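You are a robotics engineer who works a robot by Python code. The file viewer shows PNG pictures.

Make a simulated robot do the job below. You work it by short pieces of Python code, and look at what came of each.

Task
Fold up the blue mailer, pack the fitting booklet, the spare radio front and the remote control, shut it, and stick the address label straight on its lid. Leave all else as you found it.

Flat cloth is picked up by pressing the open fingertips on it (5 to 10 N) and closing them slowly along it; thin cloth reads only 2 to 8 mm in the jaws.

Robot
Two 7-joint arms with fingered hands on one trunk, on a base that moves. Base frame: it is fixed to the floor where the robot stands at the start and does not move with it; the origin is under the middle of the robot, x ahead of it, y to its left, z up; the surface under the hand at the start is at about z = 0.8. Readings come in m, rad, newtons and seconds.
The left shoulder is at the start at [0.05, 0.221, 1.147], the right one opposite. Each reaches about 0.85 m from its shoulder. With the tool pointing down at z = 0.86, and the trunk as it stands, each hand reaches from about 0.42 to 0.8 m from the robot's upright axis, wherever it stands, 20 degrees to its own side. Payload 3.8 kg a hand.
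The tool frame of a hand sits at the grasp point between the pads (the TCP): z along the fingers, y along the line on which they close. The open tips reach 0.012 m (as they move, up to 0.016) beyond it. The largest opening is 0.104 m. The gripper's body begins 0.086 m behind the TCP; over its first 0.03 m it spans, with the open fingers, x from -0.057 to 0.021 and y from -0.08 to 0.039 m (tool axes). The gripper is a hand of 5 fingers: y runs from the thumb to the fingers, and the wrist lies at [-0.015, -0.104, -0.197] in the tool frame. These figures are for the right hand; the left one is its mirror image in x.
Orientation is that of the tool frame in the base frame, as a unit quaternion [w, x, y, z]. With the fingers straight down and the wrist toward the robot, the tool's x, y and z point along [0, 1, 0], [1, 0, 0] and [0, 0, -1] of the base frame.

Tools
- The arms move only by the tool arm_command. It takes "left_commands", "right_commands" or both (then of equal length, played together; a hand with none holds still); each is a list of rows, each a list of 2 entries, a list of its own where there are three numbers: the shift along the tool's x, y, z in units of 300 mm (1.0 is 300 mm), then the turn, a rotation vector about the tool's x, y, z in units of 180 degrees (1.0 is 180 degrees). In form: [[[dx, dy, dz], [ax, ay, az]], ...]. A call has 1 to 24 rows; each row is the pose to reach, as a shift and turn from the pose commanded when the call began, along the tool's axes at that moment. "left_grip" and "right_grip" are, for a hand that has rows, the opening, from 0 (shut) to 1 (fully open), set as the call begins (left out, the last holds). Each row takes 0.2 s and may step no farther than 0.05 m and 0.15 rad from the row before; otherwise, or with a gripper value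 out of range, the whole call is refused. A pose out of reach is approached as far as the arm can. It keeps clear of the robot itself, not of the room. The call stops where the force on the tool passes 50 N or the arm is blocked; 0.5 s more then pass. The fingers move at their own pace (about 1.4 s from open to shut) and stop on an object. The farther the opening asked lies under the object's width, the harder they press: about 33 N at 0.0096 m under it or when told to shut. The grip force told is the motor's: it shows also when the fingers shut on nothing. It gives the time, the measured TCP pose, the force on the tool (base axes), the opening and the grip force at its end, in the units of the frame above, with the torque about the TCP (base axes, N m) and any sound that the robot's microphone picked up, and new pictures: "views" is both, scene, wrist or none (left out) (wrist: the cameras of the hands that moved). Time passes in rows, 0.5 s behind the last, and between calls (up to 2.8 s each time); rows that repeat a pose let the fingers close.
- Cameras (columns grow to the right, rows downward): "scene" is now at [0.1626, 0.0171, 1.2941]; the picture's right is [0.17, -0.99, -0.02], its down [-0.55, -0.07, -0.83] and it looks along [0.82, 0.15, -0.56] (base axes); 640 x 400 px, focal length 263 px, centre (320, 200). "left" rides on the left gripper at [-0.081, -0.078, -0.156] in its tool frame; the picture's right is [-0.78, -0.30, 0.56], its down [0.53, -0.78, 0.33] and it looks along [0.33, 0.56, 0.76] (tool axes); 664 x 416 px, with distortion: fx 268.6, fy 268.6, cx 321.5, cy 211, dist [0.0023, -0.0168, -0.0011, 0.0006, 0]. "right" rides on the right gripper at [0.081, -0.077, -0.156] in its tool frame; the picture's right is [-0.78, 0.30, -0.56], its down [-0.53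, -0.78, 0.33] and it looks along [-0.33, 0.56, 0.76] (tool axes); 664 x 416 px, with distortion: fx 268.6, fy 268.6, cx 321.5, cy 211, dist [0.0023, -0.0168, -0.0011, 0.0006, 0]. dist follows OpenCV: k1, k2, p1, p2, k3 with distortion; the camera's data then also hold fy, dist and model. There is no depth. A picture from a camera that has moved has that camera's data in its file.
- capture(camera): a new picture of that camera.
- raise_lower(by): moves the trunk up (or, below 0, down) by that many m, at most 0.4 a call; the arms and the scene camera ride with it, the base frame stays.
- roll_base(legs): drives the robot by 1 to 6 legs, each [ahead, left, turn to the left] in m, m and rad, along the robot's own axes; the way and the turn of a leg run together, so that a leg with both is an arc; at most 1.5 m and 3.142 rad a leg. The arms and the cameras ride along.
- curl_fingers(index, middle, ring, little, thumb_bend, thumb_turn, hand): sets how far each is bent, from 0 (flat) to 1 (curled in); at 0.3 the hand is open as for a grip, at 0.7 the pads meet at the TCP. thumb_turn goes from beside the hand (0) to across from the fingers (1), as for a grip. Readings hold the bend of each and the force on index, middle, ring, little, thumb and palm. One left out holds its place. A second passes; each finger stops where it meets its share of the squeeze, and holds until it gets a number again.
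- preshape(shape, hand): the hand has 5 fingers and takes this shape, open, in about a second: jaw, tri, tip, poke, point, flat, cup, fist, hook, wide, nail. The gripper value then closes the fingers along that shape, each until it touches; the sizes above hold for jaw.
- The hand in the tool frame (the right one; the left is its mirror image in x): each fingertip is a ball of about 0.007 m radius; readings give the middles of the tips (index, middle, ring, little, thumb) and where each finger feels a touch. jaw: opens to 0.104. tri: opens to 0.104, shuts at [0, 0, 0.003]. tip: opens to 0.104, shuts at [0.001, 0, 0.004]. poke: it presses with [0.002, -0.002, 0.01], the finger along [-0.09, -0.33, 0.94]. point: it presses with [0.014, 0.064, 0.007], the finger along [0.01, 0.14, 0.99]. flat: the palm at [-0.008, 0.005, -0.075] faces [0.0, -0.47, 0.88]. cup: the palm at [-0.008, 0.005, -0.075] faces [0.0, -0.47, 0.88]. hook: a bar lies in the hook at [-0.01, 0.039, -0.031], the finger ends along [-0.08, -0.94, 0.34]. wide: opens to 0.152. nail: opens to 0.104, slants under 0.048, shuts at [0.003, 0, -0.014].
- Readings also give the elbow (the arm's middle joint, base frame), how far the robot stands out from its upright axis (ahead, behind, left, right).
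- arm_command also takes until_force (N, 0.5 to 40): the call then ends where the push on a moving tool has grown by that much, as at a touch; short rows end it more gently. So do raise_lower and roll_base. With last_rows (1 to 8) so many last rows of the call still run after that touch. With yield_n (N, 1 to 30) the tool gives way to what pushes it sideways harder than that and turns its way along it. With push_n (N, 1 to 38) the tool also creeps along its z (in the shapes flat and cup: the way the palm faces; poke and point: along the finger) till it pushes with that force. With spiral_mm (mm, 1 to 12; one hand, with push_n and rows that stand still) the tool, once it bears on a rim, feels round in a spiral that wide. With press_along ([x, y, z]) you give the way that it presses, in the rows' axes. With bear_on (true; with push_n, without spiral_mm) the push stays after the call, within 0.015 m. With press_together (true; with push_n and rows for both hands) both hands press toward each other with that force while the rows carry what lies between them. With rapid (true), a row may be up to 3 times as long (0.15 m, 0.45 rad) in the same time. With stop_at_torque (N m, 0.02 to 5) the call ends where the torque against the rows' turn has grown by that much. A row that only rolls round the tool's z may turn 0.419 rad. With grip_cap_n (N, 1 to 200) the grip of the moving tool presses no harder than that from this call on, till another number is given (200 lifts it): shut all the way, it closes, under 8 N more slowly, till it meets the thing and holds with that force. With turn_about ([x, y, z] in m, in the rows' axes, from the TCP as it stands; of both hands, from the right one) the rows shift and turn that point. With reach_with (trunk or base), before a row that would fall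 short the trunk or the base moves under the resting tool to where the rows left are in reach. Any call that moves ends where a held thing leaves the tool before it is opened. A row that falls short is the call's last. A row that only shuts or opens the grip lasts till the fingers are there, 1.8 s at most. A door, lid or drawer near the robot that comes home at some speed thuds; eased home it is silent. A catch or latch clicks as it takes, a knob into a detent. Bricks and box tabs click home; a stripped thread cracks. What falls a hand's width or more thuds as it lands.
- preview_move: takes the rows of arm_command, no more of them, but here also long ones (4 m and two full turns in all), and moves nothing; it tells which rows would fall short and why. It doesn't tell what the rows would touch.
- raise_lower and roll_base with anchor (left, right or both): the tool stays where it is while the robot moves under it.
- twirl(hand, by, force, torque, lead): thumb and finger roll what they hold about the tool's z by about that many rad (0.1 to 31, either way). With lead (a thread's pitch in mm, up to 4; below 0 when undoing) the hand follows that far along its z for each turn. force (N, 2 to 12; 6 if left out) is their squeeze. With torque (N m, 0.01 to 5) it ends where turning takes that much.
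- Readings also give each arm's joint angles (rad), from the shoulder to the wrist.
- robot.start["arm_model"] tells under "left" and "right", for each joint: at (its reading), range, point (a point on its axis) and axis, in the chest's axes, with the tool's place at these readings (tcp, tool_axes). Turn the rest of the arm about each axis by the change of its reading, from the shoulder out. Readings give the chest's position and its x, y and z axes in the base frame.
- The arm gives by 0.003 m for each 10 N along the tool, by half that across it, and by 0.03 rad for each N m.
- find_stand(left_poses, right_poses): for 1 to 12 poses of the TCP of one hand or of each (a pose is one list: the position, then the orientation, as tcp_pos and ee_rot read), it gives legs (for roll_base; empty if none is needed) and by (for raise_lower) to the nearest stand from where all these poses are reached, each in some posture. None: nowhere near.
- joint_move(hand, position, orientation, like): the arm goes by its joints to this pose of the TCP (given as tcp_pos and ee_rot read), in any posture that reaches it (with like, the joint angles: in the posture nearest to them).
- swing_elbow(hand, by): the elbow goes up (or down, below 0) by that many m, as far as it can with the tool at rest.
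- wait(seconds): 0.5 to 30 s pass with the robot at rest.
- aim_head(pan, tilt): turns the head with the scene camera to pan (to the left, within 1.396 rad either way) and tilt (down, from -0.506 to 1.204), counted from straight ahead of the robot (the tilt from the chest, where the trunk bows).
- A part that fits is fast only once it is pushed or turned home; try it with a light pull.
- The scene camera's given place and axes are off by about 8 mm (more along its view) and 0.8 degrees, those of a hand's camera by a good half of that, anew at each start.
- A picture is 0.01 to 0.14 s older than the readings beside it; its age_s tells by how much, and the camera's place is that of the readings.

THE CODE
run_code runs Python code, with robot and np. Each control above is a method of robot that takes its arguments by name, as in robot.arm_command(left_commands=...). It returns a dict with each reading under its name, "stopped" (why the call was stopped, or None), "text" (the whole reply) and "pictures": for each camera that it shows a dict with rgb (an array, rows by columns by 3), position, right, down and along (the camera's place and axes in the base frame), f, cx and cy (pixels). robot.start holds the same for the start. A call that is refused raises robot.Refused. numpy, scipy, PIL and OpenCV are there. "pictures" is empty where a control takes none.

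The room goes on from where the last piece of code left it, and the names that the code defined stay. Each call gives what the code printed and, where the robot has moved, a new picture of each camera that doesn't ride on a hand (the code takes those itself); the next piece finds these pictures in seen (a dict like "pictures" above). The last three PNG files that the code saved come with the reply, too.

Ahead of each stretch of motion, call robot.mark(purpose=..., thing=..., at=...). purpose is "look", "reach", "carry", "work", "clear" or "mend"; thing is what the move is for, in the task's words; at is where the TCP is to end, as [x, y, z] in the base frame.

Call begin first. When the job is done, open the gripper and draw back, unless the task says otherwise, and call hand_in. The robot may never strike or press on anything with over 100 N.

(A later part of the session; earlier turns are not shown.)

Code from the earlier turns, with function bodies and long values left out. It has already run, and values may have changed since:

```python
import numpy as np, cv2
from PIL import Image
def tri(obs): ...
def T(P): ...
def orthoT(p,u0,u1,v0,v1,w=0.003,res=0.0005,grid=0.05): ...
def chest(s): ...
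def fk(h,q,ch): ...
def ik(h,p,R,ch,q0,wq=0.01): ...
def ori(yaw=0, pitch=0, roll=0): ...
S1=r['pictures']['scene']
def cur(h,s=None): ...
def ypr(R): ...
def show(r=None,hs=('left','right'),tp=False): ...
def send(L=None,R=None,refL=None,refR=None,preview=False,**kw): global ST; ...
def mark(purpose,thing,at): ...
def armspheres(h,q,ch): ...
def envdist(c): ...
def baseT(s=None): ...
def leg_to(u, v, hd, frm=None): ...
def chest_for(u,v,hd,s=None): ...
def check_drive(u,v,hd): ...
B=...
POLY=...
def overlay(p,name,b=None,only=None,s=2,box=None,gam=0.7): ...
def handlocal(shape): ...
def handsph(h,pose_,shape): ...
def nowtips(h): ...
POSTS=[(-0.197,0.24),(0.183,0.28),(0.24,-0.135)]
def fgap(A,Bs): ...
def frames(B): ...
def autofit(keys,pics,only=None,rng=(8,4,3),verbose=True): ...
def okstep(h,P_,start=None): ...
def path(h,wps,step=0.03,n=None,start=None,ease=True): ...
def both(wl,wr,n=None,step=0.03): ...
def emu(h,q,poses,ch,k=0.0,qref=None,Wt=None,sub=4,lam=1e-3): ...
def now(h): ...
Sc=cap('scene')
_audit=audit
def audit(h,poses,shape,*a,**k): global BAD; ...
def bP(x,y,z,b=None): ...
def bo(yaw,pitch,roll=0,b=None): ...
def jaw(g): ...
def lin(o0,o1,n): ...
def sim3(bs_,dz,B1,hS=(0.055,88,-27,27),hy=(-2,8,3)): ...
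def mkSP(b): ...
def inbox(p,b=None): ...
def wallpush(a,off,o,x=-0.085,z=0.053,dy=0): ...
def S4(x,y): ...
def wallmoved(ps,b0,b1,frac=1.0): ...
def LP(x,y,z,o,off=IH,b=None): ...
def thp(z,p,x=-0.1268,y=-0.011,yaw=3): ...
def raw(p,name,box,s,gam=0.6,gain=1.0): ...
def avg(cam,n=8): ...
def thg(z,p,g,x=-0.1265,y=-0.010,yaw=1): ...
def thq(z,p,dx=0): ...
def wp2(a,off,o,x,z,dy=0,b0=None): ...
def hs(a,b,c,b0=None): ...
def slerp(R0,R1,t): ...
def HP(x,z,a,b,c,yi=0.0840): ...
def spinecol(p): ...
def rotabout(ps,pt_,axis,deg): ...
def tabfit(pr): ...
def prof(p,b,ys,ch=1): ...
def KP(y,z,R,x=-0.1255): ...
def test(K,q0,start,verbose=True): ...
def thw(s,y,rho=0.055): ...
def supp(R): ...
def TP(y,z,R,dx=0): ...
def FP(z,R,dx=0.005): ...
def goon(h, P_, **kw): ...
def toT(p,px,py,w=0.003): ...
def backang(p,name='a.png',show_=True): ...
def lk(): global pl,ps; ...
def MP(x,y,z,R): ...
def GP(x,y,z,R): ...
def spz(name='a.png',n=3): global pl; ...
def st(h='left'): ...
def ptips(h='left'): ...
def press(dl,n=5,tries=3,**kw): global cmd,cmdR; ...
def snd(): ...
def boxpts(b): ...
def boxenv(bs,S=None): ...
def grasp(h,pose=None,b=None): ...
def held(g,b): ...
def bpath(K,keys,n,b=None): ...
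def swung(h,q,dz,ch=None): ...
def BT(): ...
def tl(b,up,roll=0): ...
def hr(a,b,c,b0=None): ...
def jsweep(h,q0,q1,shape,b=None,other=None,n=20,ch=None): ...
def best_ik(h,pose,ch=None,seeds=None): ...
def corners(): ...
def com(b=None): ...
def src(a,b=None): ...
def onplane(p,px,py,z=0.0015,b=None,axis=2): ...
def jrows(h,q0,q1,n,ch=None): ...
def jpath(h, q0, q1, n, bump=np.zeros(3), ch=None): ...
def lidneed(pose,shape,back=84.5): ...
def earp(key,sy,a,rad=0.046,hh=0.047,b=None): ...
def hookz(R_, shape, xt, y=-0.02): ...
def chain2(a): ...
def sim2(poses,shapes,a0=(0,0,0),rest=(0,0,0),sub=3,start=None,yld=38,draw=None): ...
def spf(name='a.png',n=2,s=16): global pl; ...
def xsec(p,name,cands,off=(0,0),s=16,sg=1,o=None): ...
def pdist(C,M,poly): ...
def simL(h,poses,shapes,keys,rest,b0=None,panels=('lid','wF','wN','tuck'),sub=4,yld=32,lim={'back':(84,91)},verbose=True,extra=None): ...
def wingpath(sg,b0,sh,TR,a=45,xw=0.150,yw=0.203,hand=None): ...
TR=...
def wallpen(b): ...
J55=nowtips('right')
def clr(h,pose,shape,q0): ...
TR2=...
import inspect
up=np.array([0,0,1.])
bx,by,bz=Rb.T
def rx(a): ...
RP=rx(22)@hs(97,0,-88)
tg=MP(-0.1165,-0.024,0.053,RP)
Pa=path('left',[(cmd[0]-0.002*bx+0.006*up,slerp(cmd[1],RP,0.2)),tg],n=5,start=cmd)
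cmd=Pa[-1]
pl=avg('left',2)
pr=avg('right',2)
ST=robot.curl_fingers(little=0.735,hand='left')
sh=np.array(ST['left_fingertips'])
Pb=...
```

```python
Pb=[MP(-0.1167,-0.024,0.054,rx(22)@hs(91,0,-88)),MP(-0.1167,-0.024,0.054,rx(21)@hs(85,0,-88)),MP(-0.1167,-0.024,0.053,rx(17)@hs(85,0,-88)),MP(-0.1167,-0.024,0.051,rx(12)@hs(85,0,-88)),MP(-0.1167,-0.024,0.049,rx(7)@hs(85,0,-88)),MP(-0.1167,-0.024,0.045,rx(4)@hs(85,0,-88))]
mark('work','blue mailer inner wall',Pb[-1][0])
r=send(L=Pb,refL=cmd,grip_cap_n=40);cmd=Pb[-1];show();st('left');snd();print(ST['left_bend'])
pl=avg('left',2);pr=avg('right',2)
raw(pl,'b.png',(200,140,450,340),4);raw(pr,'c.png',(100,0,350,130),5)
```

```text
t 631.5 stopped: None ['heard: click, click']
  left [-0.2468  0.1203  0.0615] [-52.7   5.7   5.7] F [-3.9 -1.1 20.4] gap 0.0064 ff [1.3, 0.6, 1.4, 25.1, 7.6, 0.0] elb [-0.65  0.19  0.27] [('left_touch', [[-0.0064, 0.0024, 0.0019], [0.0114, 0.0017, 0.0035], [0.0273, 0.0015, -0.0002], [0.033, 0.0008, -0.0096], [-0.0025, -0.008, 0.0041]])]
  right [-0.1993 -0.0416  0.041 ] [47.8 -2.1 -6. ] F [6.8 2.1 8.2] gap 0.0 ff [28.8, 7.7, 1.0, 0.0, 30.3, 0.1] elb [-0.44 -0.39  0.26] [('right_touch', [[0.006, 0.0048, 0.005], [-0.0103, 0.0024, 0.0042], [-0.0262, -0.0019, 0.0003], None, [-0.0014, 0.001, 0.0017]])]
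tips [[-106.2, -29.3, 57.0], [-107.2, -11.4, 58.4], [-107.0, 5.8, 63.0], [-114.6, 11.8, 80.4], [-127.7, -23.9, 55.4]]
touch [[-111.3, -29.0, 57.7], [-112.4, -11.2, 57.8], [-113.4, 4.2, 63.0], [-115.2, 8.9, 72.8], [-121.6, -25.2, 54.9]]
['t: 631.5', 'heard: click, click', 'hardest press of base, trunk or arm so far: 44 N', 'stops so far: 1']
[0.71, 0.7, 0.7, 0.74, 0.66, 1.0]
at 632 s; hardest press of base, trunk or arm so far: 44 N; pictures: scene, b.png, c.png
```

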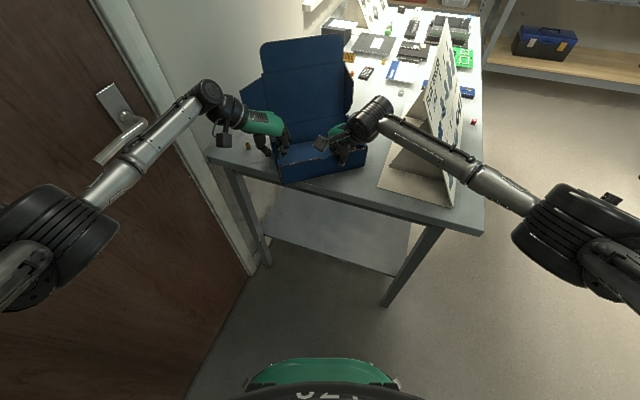

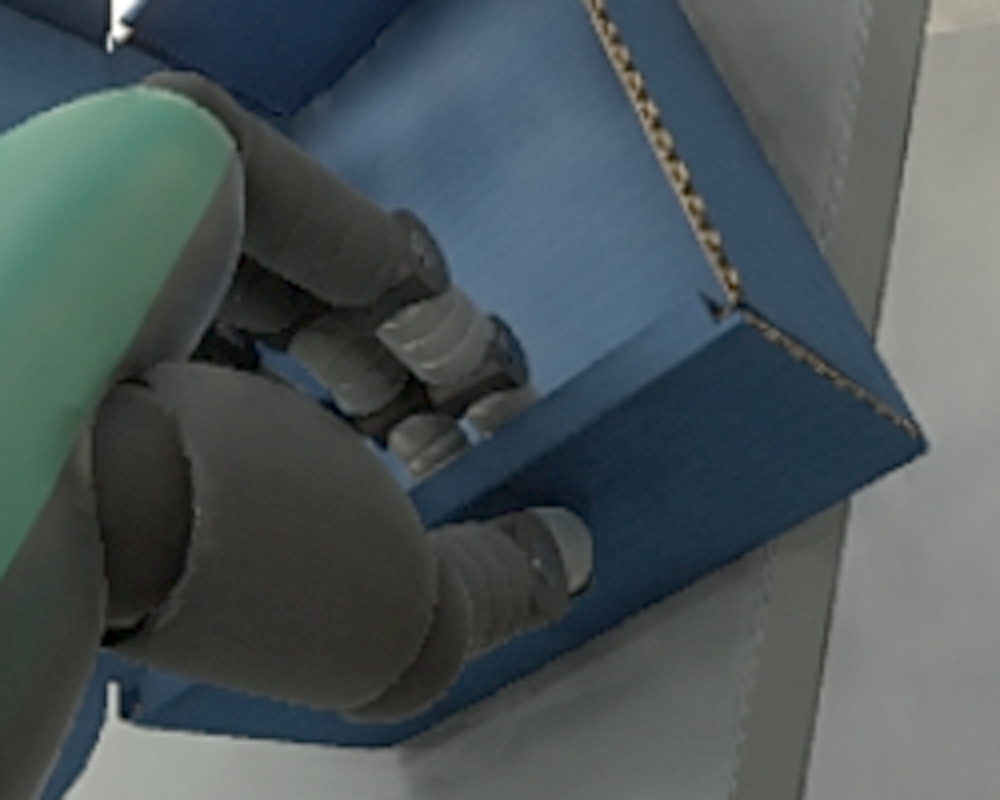

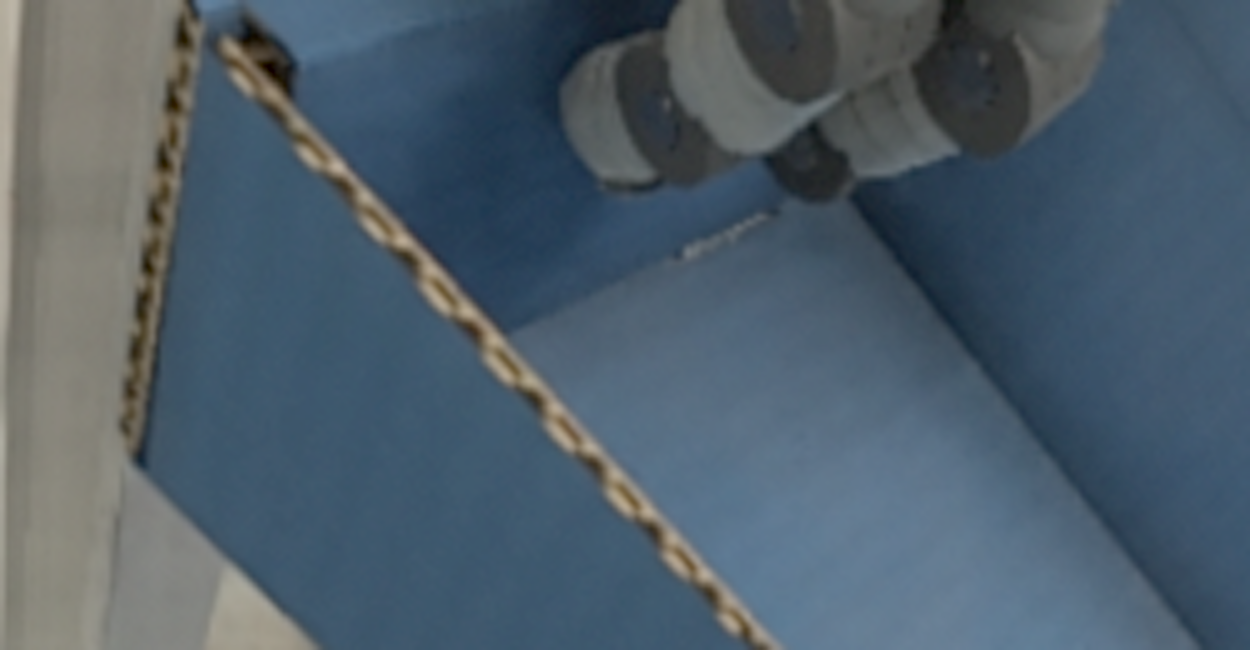

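```python
B.update(s1N=88,s2N=92)
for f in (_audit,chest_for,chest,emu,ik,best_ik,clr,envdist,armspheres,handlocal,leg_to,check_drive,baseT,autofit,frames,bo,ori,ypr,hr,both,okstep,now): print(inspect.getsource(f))
print(TR2,POSTS,{k:np.round(v,4).tolist() for k,v in POLY.items() if k in('lid','wN','tuck','front')})
```

```text
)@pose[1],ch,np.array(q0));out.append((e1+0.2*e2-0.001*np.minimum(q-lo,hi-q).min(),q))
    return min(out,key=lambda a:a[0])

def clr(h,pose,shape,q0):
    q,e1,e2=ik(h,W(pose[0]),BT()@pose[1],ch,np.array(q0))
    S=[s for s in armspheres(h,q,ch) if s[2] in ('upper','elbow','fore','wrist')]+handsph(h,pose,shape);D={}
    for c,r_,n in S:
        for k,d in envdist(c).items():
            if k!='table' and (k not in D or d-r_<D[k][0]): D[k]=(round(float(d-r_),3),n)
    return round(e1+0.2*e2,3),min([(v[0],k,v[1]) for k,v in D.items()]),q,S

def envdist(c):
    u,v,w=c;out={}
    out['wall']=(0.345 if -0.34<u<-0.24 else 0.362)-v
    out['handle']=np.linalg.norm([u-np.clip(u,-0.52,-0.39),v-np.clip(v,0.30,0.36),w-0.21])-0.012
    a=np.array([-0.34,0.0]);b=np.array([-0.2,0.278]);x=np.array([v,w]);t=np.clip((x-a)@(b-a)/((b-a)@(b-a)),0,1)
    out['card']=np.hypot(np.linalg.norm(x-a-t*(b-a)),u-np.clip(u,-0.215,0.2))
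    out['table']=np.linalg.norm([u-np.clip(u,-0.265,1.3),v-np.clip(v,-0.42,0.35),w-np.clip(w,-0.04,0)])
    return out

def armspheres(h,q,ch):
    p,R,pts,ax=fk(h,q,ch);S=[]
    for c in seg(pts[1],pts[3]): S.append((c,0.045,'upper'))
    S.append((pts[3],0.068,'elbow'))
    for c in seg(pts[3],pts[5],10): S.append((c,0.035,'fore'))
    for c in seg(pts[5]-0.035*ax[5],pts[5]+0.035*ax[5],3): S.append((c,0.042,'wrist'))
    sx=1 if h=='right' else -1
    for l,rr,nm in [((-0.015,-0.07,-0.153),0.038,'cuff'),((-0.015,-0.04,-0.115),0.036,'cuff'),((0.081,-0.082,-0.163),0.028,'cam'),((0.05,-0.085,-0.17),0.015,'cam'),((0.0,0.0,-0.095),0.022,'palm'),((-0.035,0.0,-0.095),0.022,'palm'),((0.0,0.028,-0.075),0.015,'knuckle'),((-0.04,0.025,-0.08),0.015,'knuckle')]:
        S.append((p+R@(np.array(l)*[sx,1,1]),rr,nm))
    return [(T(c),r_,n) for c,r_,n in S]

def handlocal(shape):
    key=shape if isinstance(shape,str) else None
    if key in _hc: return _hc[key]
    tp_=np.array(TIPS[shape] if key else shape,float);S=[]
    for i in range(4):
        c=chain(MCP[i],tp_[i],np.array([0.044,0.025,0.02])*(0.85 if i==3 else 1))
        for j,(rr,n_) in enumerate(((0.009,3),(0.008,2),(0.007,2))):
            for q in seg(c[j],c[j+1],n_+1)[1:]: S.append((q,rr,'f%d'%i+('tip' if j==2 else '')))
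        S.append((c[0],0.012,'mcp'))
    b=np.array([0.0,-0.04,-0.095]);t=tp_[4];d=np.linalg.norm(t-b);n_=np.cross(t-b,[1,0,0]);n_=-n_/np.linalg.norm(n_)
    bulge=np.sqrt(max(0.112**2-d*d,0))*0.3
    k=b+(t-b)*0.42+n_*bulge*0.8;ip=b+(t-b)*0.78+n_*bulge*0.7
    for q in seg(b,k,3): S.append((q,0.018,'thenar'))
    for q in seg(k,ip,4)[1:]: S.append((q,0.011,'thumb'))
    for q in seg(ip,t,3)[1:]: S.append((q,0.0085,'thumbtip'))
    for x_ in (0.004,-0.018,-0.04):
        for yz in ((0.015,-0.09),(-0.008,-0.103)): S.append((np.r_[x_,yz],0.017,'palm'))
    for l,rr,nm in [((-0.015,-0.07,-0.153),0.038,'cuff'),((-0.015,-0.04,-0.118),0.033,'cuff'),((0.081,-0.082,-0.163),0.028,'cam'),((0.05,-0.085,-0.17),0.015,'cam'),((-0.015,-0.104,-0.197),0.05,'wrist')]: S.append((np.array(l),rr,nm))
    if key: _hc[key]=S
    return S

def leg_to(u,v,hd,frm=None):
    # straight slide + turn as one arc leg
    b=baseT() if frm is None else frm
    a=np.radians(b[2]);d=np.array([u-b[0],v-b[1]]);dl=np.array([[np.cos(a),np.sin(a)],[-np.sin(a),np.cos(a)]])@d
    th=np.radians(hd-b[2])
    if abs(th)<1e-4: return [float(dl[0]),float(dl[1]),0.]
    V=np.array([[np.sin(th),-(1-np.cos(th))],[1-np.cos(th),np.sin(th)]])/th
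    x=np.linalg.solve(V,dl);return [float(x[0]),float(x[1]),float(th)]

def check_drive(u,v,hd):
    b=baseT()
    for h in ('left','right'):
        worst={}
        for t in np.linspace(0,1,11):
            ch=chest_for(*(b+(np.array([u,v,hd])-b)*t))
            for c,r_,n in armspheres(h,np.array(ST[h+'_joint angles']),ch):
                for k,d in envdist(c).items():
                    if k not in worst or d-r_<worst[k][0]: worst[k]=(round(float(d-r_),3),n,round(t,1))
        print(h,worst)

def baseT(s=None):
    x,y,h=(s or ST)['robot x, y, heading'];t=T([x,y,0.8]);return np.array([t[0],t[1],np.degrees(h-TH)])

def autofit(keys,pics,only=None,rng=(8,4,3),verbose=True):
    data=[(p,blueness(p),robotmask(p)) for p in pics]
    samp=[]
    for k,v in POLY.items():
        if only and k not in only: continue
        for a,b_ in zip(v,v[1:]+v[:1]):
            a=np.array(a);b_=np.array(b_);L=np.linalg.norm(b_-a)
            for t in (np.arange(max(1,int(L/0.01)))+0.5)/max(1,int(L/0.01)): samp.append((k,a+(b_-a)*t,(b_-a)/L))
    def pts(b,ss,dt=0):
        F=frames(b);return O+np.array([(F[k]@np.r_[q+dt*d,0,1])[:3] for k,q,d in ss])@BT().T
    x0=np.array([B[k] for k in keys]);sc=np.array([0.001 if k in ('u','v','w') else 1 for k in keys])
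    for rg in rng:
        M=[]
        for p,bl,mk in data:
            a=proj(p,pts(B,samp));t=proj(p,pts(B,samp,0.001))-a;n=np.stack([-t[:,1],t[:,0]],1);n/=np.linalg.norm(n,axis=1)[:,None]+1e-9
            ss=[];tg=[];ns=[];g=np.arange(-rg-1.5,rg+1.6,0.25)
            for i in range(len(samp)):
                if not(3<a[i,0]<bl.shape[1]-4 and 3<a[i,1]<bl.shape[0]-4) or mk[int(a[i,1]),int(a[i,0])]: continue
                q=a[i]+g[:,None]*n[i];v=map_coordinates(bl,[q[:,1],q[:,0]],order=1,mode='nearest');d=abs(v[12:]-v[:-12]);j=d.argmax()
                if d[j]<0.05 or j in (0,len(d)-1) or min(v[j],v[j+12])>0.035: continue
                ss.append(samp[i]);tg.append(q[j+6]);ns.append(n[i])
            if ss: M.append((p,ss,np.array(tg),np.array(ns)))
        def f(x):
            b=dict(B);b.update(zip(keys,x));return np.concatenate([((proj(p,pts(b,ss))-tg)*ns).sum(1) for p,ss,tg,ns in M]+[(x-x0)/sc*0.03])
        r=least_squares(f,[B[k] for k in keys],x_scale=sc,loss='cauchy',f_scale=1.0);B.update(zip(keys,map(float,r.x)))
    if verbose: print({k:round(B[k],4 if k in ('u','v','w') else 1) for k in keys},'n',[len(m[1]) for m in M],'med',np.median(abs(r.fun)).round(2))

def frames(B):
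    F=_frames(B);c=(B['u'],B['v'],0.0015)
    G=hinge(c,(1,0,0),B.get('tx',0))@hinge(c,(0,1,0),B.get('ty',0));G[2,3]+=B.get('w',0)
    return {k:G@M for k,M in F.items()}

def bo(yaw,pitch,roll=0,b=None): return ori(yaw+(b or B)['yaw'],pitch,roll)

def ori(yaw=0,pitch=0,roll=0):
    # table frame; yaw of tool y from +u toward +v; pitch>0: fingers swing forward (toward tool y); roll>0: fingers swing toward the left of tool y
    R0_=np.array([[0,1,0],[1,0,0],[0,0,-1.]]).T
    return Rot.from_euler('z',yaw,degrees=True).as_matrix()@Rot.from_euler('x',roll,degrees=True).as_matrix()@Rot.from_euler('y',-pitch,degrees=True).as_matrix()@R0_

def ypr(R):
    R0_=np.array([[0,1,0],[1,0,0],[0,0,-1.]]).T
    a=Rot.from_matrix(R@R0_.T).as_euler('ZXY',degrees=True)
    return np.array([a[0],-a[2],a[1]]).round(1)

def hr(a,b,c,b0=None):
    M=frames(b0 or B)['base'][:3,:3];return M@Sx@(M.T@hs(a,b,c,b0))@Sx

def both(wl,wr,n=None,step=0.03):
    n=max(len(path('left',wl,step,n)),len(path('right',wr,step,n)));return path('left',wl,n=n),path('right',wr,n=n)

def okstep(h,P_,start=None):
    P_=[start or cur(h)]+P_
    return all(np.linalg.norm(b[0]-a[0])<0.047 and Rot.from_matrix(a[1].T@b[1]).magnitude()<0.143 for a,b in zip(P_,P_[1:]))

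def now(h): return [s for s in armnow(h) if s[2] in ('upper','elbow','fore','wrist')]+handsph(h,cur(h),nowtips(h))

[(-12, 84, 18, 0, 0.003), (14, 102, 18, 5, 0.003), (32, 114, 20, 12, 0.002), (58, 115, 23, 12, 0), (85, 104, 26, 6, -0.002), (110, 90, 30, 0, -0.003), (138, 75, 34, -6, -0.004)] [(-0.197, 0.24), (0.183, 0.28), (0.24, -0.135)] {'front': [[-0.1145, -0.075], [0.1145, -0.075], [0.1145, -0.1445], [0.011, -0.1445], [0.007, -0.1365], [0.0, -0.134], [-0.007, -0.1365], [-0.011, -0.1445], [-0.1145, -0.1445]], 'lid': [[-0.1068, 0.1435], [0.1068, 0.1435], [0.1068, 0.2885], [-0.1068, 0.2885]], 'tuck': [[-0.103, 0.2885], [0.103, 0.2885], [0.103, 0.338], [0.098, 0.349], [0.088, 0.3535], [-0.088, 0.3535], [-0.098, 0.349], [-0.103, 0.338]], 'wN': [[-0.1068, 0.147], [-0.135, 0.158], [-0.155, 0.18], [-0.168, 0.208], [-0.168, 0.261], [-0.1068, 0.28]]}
at 632 s; hardest press of base, trunk or arm so far: 44 N; pictures: none, as the robot has not moved
```

```python
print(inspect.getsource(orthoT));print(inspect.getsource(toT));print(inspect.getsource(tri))
ps=avg('scene',10)
raw(ps,'a.png',(310,0,500,130),7,gam=1.6)
import glob,os
print(sorted(glob.glob('*.png'),key=os.path.getmtime)[-20:])
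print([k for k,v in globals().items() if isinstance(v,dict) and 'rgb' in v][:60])
```

```text
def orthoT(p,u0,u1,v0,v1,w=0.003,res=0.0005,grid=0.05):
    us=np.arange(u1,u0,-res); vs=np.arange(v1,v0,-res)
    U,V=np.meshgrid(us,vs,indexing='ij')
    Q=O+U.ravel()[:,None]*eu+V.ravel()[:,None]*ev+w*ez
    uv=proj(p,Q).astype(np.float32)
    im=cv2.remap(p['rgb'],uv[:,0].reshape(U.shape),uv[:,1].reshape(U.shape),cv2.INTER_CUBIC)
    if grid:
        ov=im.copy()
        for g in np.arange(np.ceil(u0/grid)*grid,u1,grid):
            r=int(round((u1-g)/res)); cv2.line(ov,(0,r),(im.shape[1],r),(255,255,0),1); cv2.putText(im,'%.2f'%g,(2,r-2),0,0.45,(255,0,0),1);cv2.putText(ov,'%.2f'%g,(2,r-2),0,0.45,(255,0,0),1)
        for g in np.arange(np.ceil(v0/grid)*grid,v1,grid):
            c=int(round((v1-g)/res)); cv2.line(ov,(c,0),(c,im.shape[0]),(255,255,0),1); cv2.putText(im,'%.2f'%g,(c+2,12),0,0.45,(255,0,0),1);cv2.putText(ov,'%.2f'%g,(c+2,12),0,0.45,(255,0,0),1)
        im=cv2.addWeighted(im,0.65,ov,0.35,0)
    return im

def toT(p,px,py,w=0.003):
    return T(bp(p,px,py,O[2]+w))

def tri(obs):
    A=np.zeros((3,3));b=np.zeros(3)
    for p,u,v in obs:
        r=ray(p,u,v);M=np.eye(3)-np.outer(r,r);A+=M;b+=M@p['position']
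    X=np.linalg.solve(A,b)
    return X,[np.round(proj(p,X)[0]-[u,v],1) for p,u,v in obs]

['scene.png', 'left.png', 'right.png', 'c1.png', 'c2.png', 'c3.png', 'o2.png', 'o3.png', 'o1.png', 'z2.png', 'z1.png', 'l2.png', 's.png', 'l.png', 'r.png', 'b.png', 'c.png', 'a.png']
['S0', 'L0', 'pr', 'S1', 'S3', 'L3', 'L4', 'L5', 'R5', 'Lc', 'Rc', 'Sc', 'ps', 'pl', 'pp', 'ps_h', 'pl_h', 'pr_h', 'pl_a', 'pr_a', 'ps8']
at 632 s; hardest press of base, trunk or arm so far: 44 N; pictures: a.png
```

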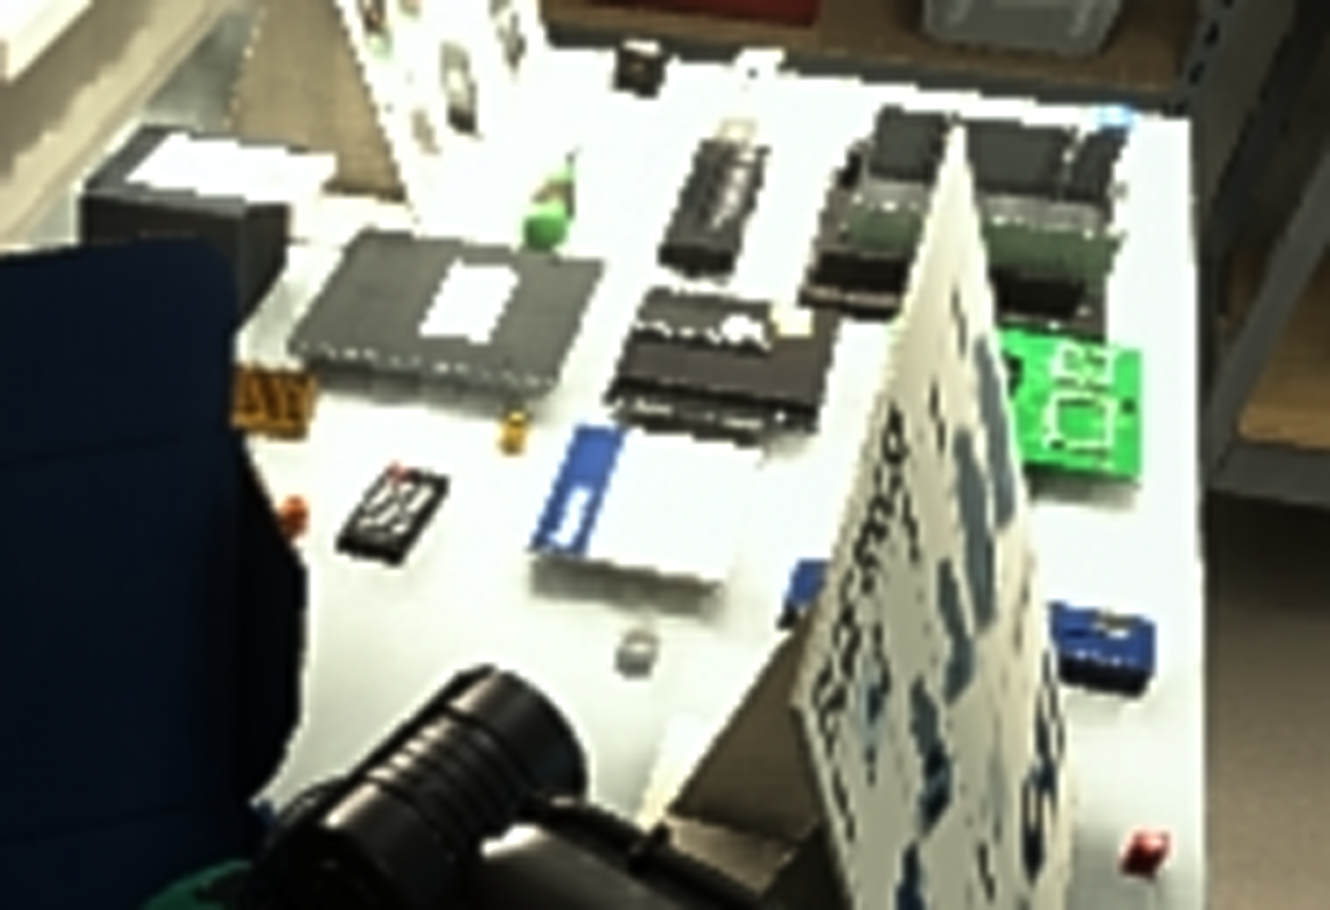

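```python
for n in ['S0','S1','S3','Sc','ps_h','ps8','L0','L3','L4','L5','R5','Lc','Rc','pl_h','pr_h','pl_a','pr_a']:
    p=globals()[n];print(n,T(p['position']).round(2),(np.array(p['along'])@BT()).round(2))
def og(p,*a,gam=1.5,**k):
    q=dict(p,rgb=(255*(p['rgb']/255.)**gam).astype(np.uint8));return orthoT(q,*a,**k)
Image.fromarray(og(ps,0.0,0.85,-0.45,0.37,res=0.0008)).save('a.png')
Image.fromarray(og(S1,0.0,0.85,-0.45,0.37,res=0.0008)).save('b.png')
Image.fromarray(og(Sc,0.0,0.85,-0.45,0.37,res=0.0008)).save('c.png')
```

```text
S0 [-0.47 -0.26  0.49] [ 0.62  0.55 -0.56]
S1 [-0.47 -0.28  0.46] [ 0.47  0.28 -0.84]
S3 [-0.47 -0.09  0.63] [ 0.65  0.01 -0.76]
Sc [-0.58 -0.09  0.54] [ 0.6 -0.  -0.8]
ps_h [-0.69 -0.16  0.54] [ 0.56  0.2  -0.8 ]
ps8 [-0.69 -0.16  0.54] [ 0.56  0.2  -0.8 ]
L0 [-0.27 -0.06  0.3 ] [ 0.3   0.57 -0.76]
L3 [-0.13 -0.    0.45] [ 0.55  0.34 -0.76]
L4 [-0.07  0.02  0.41] [ 0.45 -0.28 -0.85]
L5 [-0.07  0.02  0.32] [ 0.45 -0.28 -0.85]
R5 [-0.23  0.08  0.12] [ 0.92 -0.26 -0.3 ]
Lc [-0.33 -0.    0.21] [0.92 0.39 0.03]
Rc [-0.47 -0.09 -0.04] [0.85 0.4  0.35]
pl_h [-0.47  0.05  0.13] [ 0.93  0.21 -0.3 ]
pr_h [-0.32 -0.14  0.14] [ 0.69  0.51 -0.52]
pl_a [-0.42  0.09  0.18] [ 0.74  0.12 -0.67]
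pr_a [-0.32 -0.14  0.14] [ 0.7   0.51 -0.51]
at 632 s; hardest press of base, trunk or arm so far: 44 N; pictures: a.png, b.png, c.png
```

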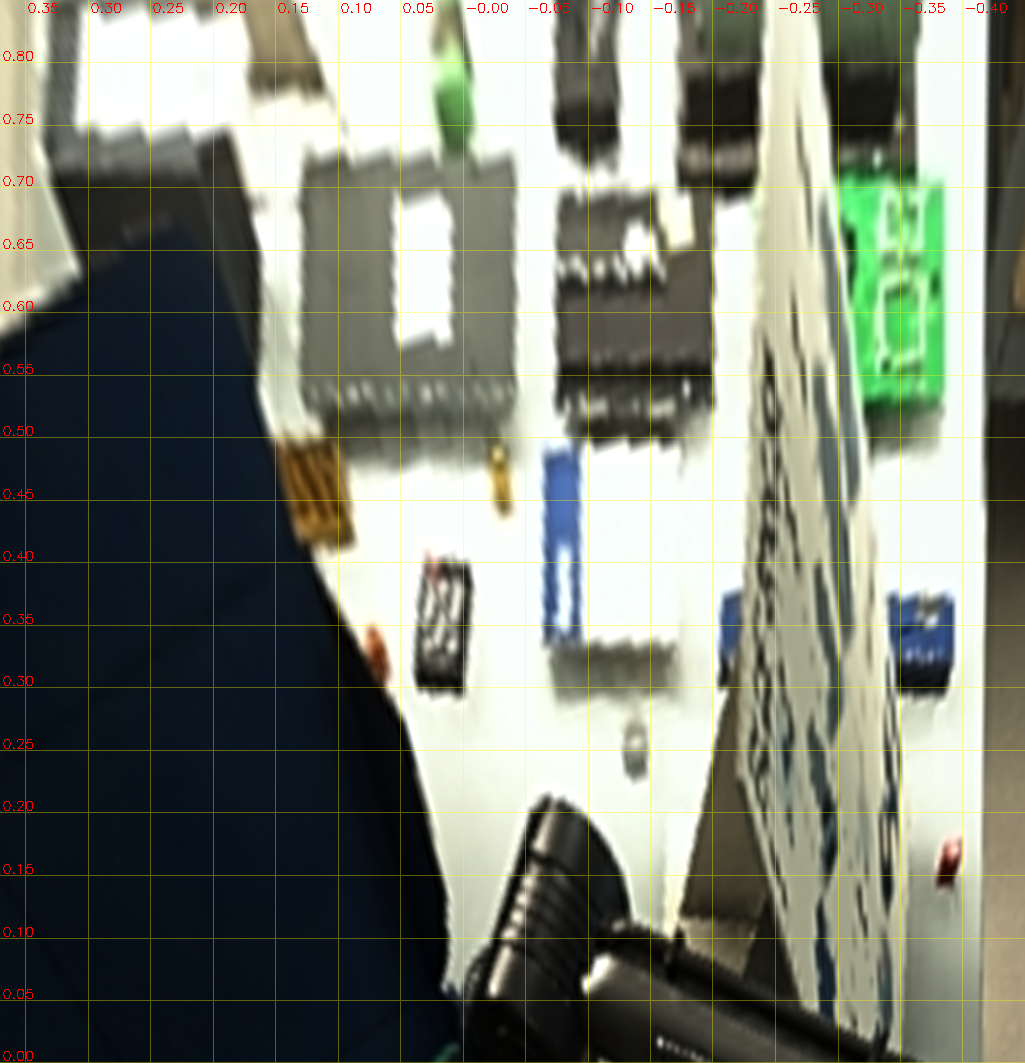

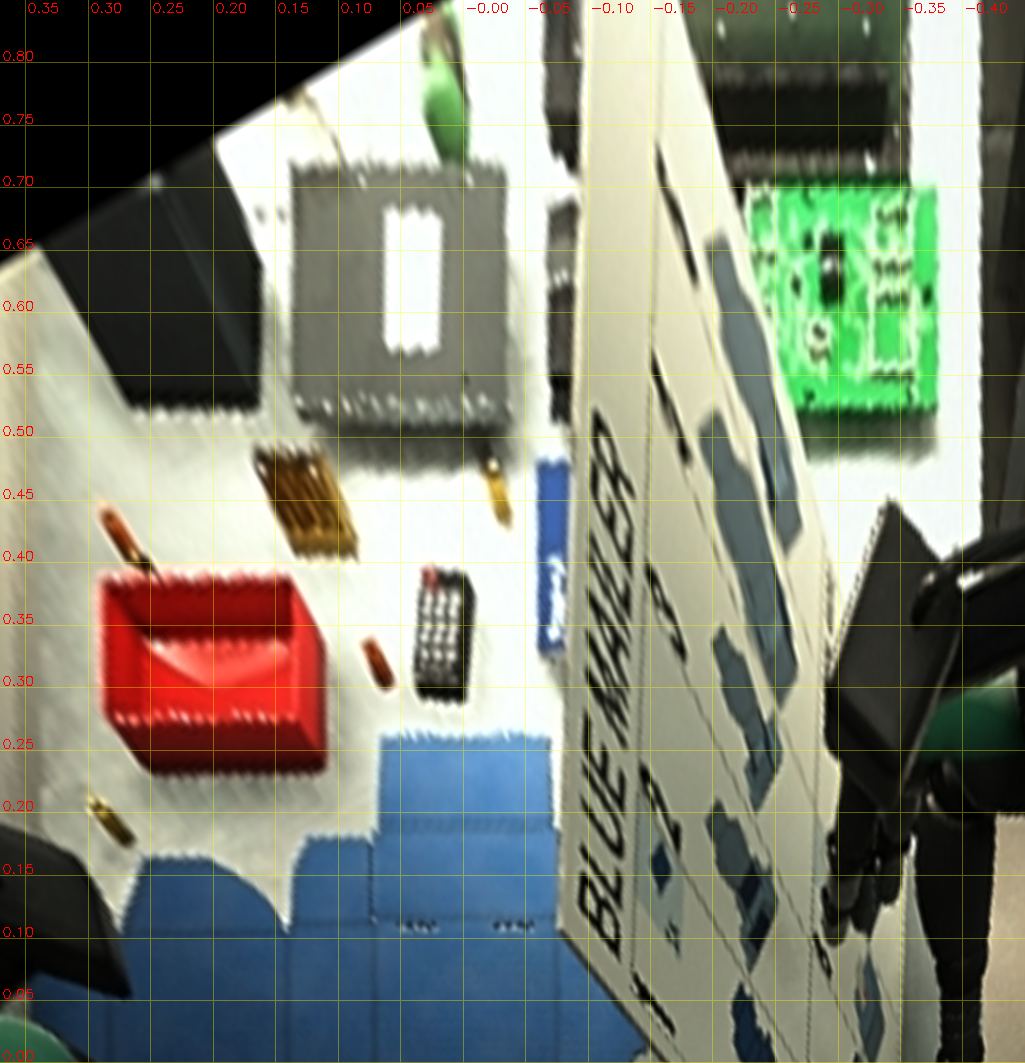

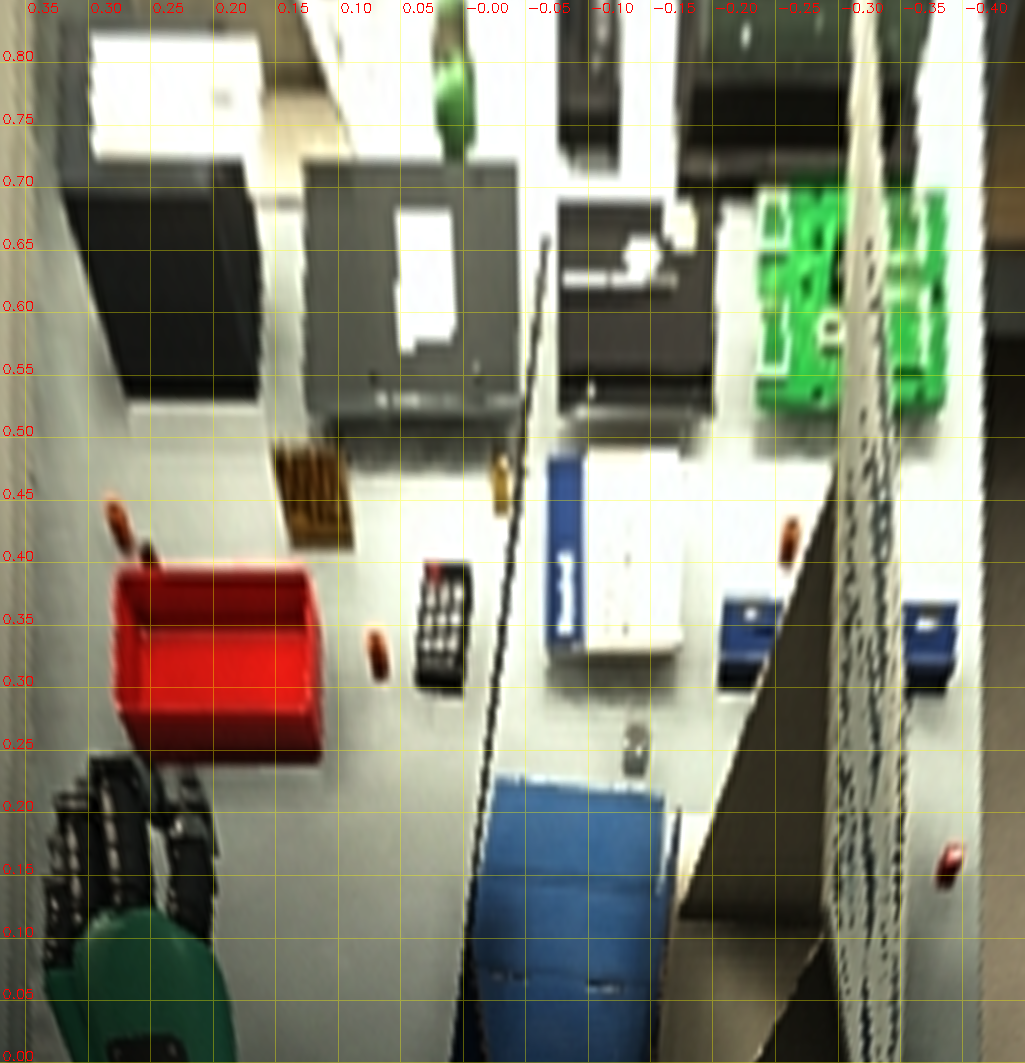

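```python
ps=avg('scene',4);pl=avg('left',2);pr=avg('right',2)
autofit(['u','v','yaw','lid'],[ps,pl,pr],rng=(5,3),only=['base','front','lid','tuck','wN','sF','wF']);st('left');st('right')
gR=grasp('right');print(gR[0],ypr(gR[1]))
def envmin(S,keys=('wall','handle','card')):
    D={}
    for c,r_,n in S:
        e=envdist(c)
        for k in keys:
            if k not in D or e[k]-r_<D[k][0]: D[k]=(round(float(e[k]-r_),3),n)
    return D
ch=chest(ST)
for (u,v,yw) in [(B['u'],B['v'],B['yaw']),(-0.17,0.04,-45),(-0.17,0.05,-35),(-0.15,0.06,-35),(-0.15,0.07,-28),(-0.17,0.06,-25)]:
    b=dict(B,u=u,v=v,yaw=yw);PR=held(gR,b)
    q=emu('right',ST['right_joint angles'],path('right',[PR],n=4),ch)[-1]
    SR=[s for s in armspheres('right',q,ch) if s[2] in ('upper','elbow','fore','wrist')]+handsph('right',PR,nowtips('right'))
    print((u,v,yw),'R',envmin(SR,('card',)),round(np.linalg.norm(T(fk('right',q,ch)[0])-PR[0]),3),q.round(1))
    for nm,TR_,a in (('TR',TR,45),('TR2',TR2,45),('TR2',TR2,55)):
        PW=wingpath(-1,b,J55,TR_,a=a);S=sum([handsph('left',p,J55) for p in PW],[])
        print('   ',nm,a,envmin(S,('wall','handle')),fgap(S,SR))
```

```text
{'u': -0.1631, 'v': 0.0411, 'yaw': -54.1, 'lid': -1.9} n [129, 92, 55] med 0.75
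tips [[-105.4, -27.8, 57.0], [-106.3, -9.9, 58.4], [-106.0, 7.4, 63.0], [-113.6, 13.4, 80.4], [-126.8, -22.3, 55.4]]
touch [[-110.5, -27.5, 57.7], [-111.5, -9.7, 57.8], [-112.4, 5.8, 63.0], [-114.2, 10.5, 72.8], [-120.7, -23.6, 54.9]]
tips [[38.8, -71.5, 34.7], [55.6, -69.8, 37.5], [72.7, -68.8, 42.4], [85.1, -65.2, 55.8], [46.2, -81.9, 37.4]]
touch [[39.5, -74.5, 33.7], [55.8, -73.5, 36.3], [71.7, -74.4, 42.0], None, [47.1, -76.6, 37.9]]
[ 0.045757   -0.07786295  0.0395    ] [101.8  -2.1  -6. ]
(-0.1630752971626569, 0.041101868091458126, -54.07760119335121) R {'card': (0.041, 'wrist')} 0.0 [ 1.   0.4 -1.1  1.2  0.7 -1.   0.3]
    TR 45 {'wall': (0.037, 'palm'), 'handle': (-0.005, 'wrist')} (0.056, 'wrist', 'cam')
    TR2 45 {'wall': (0.057, 'mcp'), 'handle': (0.046, 'wrist')} (0.049, 'wrist', 'cam')
    TR2 55 {'wall': (0.061, 'mcp'), 'handle': (0.074, 'wrist')} (0.052, 'wrist', 'cam')
(-0.17, 0.04, -45) R {'card': (0.023, 'wrist')} 0.0 [ 1.1  0.4 -1.1  1.2  0.9 -0.9  0.1]
    TR 45 {'wall': (0.049, 'mcp'), 'handle': (0.02, 'wrist')} (0.056, 'wrist', 'cam')
    TR2 45 {'wall': (0.076, 'mcp'), 'handle': (0.072, 'cuff')} (0.049, 'wrist', 'cam')
    TR2 55 {'wall': (0.079, 'mcp'), 'handle': (0.082, 'palm')} (0.052, 'wrist', 'cam')
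(-0.17, 0.05, -35) R {'card': (0.022, 'wrist')} 0.0 [ 1.1  0.3 -1.1  1.   1.1 -0.9 -0.3]
    TR 45 {'wall': (0.061, 'mcp'), 'handle': (0.045, 'cuff')} (0.056, 'wrist', 'cam')
    TR2 45 {'wall': (0.086, 'f2'), 'handle': (0.073, 'palm')} (0.049, 'wrist', 'cam')
    TR2 55 {'wall': (0.087, 'f2'), 'handle': (0.071, 'mcp')} (0.052, 'wrist', 'cam')
(-0.15, 0.06, -35) R {'card': (0.02, 'fore')} 0.0 [ 1.1  0.2 -1.1  0.8  1.1 -0.9 -0.4]
    TR 45 {'wall': (0.051, 'mcp'), 'handle': (0.036, 'cuff')} (0.056, 'wrist', 'cam')
    TR2 45 {'wall': (0.076, 'f2'), 'handle': (0.079, 'palm')} (0.049, 'wrist', 'cam')
    TR2 55 {'wall': (0.077, 'f2'), 'handle': (0.08, 'palm')} (0.052, 'wrist', 'cam')
(-0.15, 0.07, -28) R {'card': (0.019, 'fore')} 0.0 [ 1.2  0.1 -1.   0.5  1.2 -0.9 -0.7]
    TR 45 {'wall': (0.062, 'mcp'), 'handle': (0.049, 'cuff')} (0.056, 'wrist', 'cam')
    TR2 45 {'wall': (0.081, 'f2'), 'handle': (0.074, 'palm')} (0.049, 'wrist', 'cam')
    TR2 55 {'wall': (0.082, 'f2'), 'handle': (0.07, 'mcp')} (0.052, 'wrist', 'cam')
(-0.17, 0.06, -25) R {'card': (0.012, 'fore')} 0.0 [ 1.2  0.2 -1.1  0.7  1.2 -0.9 -0.7]
    TR 45 {'wall': (0.083, 'f2'), 'handle': (0.054, 'palm')} (0.056, 'wrist', 'cam')
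    TR2 45 {'wall': (0.099, 'f2'), 'handle': (0.075, 'mcp')} (0.049, 'wrist', 'cam')
    TR2 55 {'wall': (0.099, 'f2'), 'handle': (0.07, 'mcp')} (0.052, 'wrist', 'cam')
at 632 s; hardest press of base, trunk or arm so far: 44 N; pictures: none, as the robot has not moved
```

```python
Rb=frames(B)['base'][:3,:3];bx,by,bz=Rb.T
bW=dict(B,u=B['u']-0.0015*bx[0],v=B['v']-0.0015*bx[1])
PW=wingpath(-1,bW,J55,TR2,a=50);PWd=[PW[0]]+path('left',PW[1:],n=12,start=PW[0])
o=simL('left',PWd,[J55]*len(PWd),['back','lid','wN'],[87,4,8],b0=bW,panels=('lid','wN'))
p0,R0=cur('left');un=(p0+0.003*up,R0)
PX=[un]+path('left',[(bP(-0.118,-0.024,0.10),hs(86,0,-88)),(bP(-0.15,-0.024,0.125),hs(76,10,-56)),(bP(-0.195,0.01,0.134),hs(60,17,-22)),(bP(-0.2,0.055,0.126),hs(51,18,-3)),PW[0]],step=0.034,start=un)
print(len(PX));S,q=audit('left',PX[1:],J55,other=now('right'),lim=0.015)
S,q=audit('left',PWd,J55,bs=o,other=now('right'),q0=q,lim=0.012)
print([(inbox(p)*1000).round().tolist() for p,R in PX])
r=send(L=PX,refL=cmd,preview=True)
```

```text
0 [-145.   68.  125.] [86. -2. 11.] [] 0.0
1 [-146.   55.  126.] [86. -2. 11.] [] 0.0
2 [-147.   37.  127.] [90.  2. 12.] [('wN', 'f1tip', [-165.0, 191.0])] 0.0
3 [-146.   23.  127.] [91.  7. 20.] [('wN', 'f1tip', [-166.0, 193.0])] 0.1
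4 [-144.   13.  126.] [91. 10. 26.] [('wN', 'f0tip', [-155.0, 202.0]), ('wN', 'f1tip', [-168.0, 193.0])] 0.1
5 [-141.    5.  122.] [91. 16. 31.] [('wN', 'f0tip', [-155.0, 202.0])] 0.1
6 [-134.   -4.  118.] [91. 20. 42.] [('wN', 'f0tip', [-153.0, 201.0])] 0.2
7 [-122.  -15.  113.] [91. 21. 62.] [('wN', 'f0tip', [-152.0, 202.0])] 0.2
8 [-108.  -15.  117.] [91. 17. 82.] [('wN', 'f0tip', [-145.0, 205.0])] 0.3
9 [-95.  -6. 124.] [85.  7. 98.] [('wN', 'f0tip', [-156.0, 201.0])] 0.2
10 [-85.   7. 128.] [ 84.  -1. 111.] [('wN', 'f0tip', [-155.0, 199.0])] 0.2
11 [-76.  22. 130.] [ 84.  -8. 125.] [('wN', 'f0tip', [-151.0, 200.0])] 0.2
12 [-71.  31. 131.] [ 84. -12. 134.] [('wN', 'f0tip', [-149.0, 201.0])] 0.2
rest [ 87.   4. 102.]
22
left err 0.000 {'wall': (0.022, 'mcp', 18), 'handle': (0.014, 'cuff', 17)} min|j6| 0.83 limit j6 0.80 q [ 0.77  0.41 -0.51  1.31  0.39 -0.91  1.25]
left err 0.000 {'wN': (-0.0, 'f1tip', 2), 'handle': (0.044, 'wrist', 0), 'other': (0.026, 'wrist', 'cam', 12)} min|j6| 0.91 limit j2 0.63 q [ 0.76  0.23 -0.63  1.39 -0.07 -1.1   1.66]
[[-113.0, -21.0, 63.0], [-116.0, -23.0, 87.0], [-120.0, -25.0, 103.0], [-124.0, -26.0, 110.0], [-129.0, -27.0, 114.0], [-134.0, -28.0, 118.0], [-139.0, -28.0, 120.0], [-144.0, -27.0, 122.0], [-148.0, -25.0, 124.0], [-152.0, -22.0, 126.0], [-158.0, -18.0, 128.0], [-164.0, -14.0, 130.0], [-171.0, -9.0, 131.0], [-178.0, -3.0, 133.0], [-185.0, 2.0, 133.0], [-192.0, 8.0, 134.0], [-199.0, 14.0, 134.0], [-204.0, 27.0, 131.0], [-205.0, 42.0, 128.0], [-199.0, 56.0, 126.0], [-172.0, 64.0, 125.0], [-147.0, 68.0, 125.0]]
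every row is in reach
left fingertips at the last pose, as now bent (base frame): [[0.639, 0.266, 0.927], [0.635, 0.278, 0.916], [0.63, 0.292, 0.908], [0.617, 0.305, 0.916], [0.619, 0.261, 0.924]]
at 632 s; hardest press of base, trunk or arm so far: 44 N; pictures: scene
```

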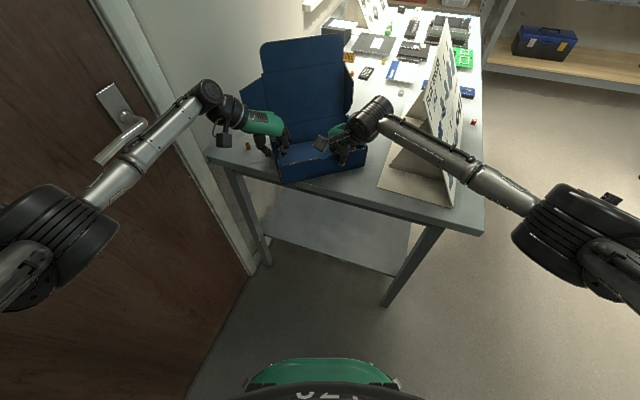

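```python
PX=[un]+path('left',[(bP(-0.118,-0.024,0.10),hs(86,0,-88)),(bP(-0.14,-0.022,0.122),hs(76,14,-56)),(bP(-0.168,0.008,0.132),hs(62,24,-22)),(bP(-0.174,0.05,0.128),hs(54,23,-4)),PW[0]],step=0.036,start=un)
print(len(PX));S,q=audit('left',PX[1:],J55,other=now('right'),lim=0.03,bs=bW)
S,q=audit('left',PWd,J55,bs=o,other=now('right'),q0=q,lim=0.012)
overlay(ps,'a.png',s=4,box=(200,20,400,200),only=['wN','lid','tuck','sN','front','wF'])
```

```text
20
left err 0.000 {'sN': (0.027, 'thumbtip', 0), 's1N': (0.027, 'thumbtip', 0), 's2N': (0.028, 'f1tip', 0), 'wN': (0.005, 'f0tip', 16), 'wall': (0.048, 'wrist', 1), 'handle': (0.039, 'wrist', 4)} min|j6| 0.87 limit j2 0.80 q [ 0.77  0.4  -0.5   1.31  0.39 -0.91  1.24]
left err 0.000 {'wN': (-0.0, 'f1tip', 2), 'handle': (0.044, 'wrist', 0), 'other': (0.026, 'wrist', 'cam', 12)} min|j6| 0.91 limit j2 0.62 q [ 0.75  0.22 -0.62  1.39 -0.08 -1.1   1.65]
at 632 s; hardest press of base, trunk or arm so far: 44 N; pictures: a.png
```

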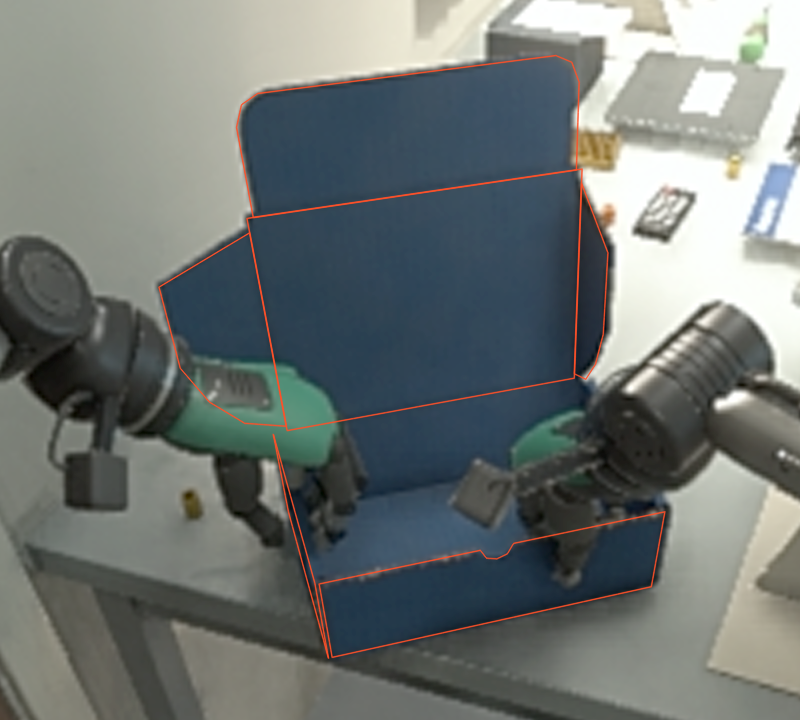

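```python
PX=path('left',[(bP(-0.118,-0.024,0.10),hs(86,0,-88)),(bP(-0.14,-0.022,0.122),hs(76,14,-56)),(bP(-0.171,0.008,0.132),hs(62,24,-22)),(bP(-0.177,0.05,0.128),hs(54,23,-4)),PW[0]],step=0.036,start=un)
mark('clear','blue mailer inner wall',un[0])
r=send(L=[un],refL=cmd);cmd=un
mark('reach','blue mailer wing',PX[-1][0])
r=goon('left',[un]+PX,refL=cmd,left_grip=0.55,grip_cap_n=40);cmd=PX[-1];show();st('left');snd()
ps=avg('scene',3);pl=avg('left',2);pr=avg('right',3)
autofit(['u','v','yaw','lid'],[ps,pl,pr],rng=(5,3),only=['base','front','lid','tuck','wN','sF','wF'])
overlay(ps,'a.png',s=4,box=(200,20,400,200),only=['wN','lid','tuck','sN','front','wF']);raw(pr,'c.png',(100,0,350,130),5);raw(pl,'b.png',(0,0,664,416),2)
```

```text
t 638.5 stopped: None []
  left [-0.1946  0.1996  0.1261] [ 53.9   0.1 -39.8] F [ 0.1 -1.2 -0.5] gap 0.0565 ff [0.0, 0.0, 0.0, 0.0, 0.0, 0.0] elb [-0.69  0.18  0.22] []
  right [-0.1992 -0.0406  0.041 ] [47.8 -2.5 -5.9] F [ 2.3  0.3 11.2] gap 0.0 ff [26.0, 6.0, 3.3, 0.1, 32.9, 0.0] elb [-0.44 -0.39  0.26] [('right_touch', [[0.0059, 0.0047, 0.0054], [-0.01, 0.0021, 0.0033], [-0.0268, -0.0025, -0.0006], None, [-0.0004, -0.0001, 0.0026]])]
tips [[-150.8, 103.8, 125.2], [-163.2, 99.4, 114.7], [-177.8, 95.4, 105.8], [-196.4, 91.1, 107.1], [-133.5, 32.9, 123.2]]
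touch []
['t: 638.5', 'hardest press of base, trunk or arm so far: 44 N', 'stops so far: 1']
{'u': -0.1618, 'v': 0.0405, 'yaw': -54.0, 'lid': -3.3} n [135, 23, 52] med 0.52
at 639 s; hardest press of base, trunk or arm so far: 44 N; pictures: scene, a.png, c.png, b.png
```

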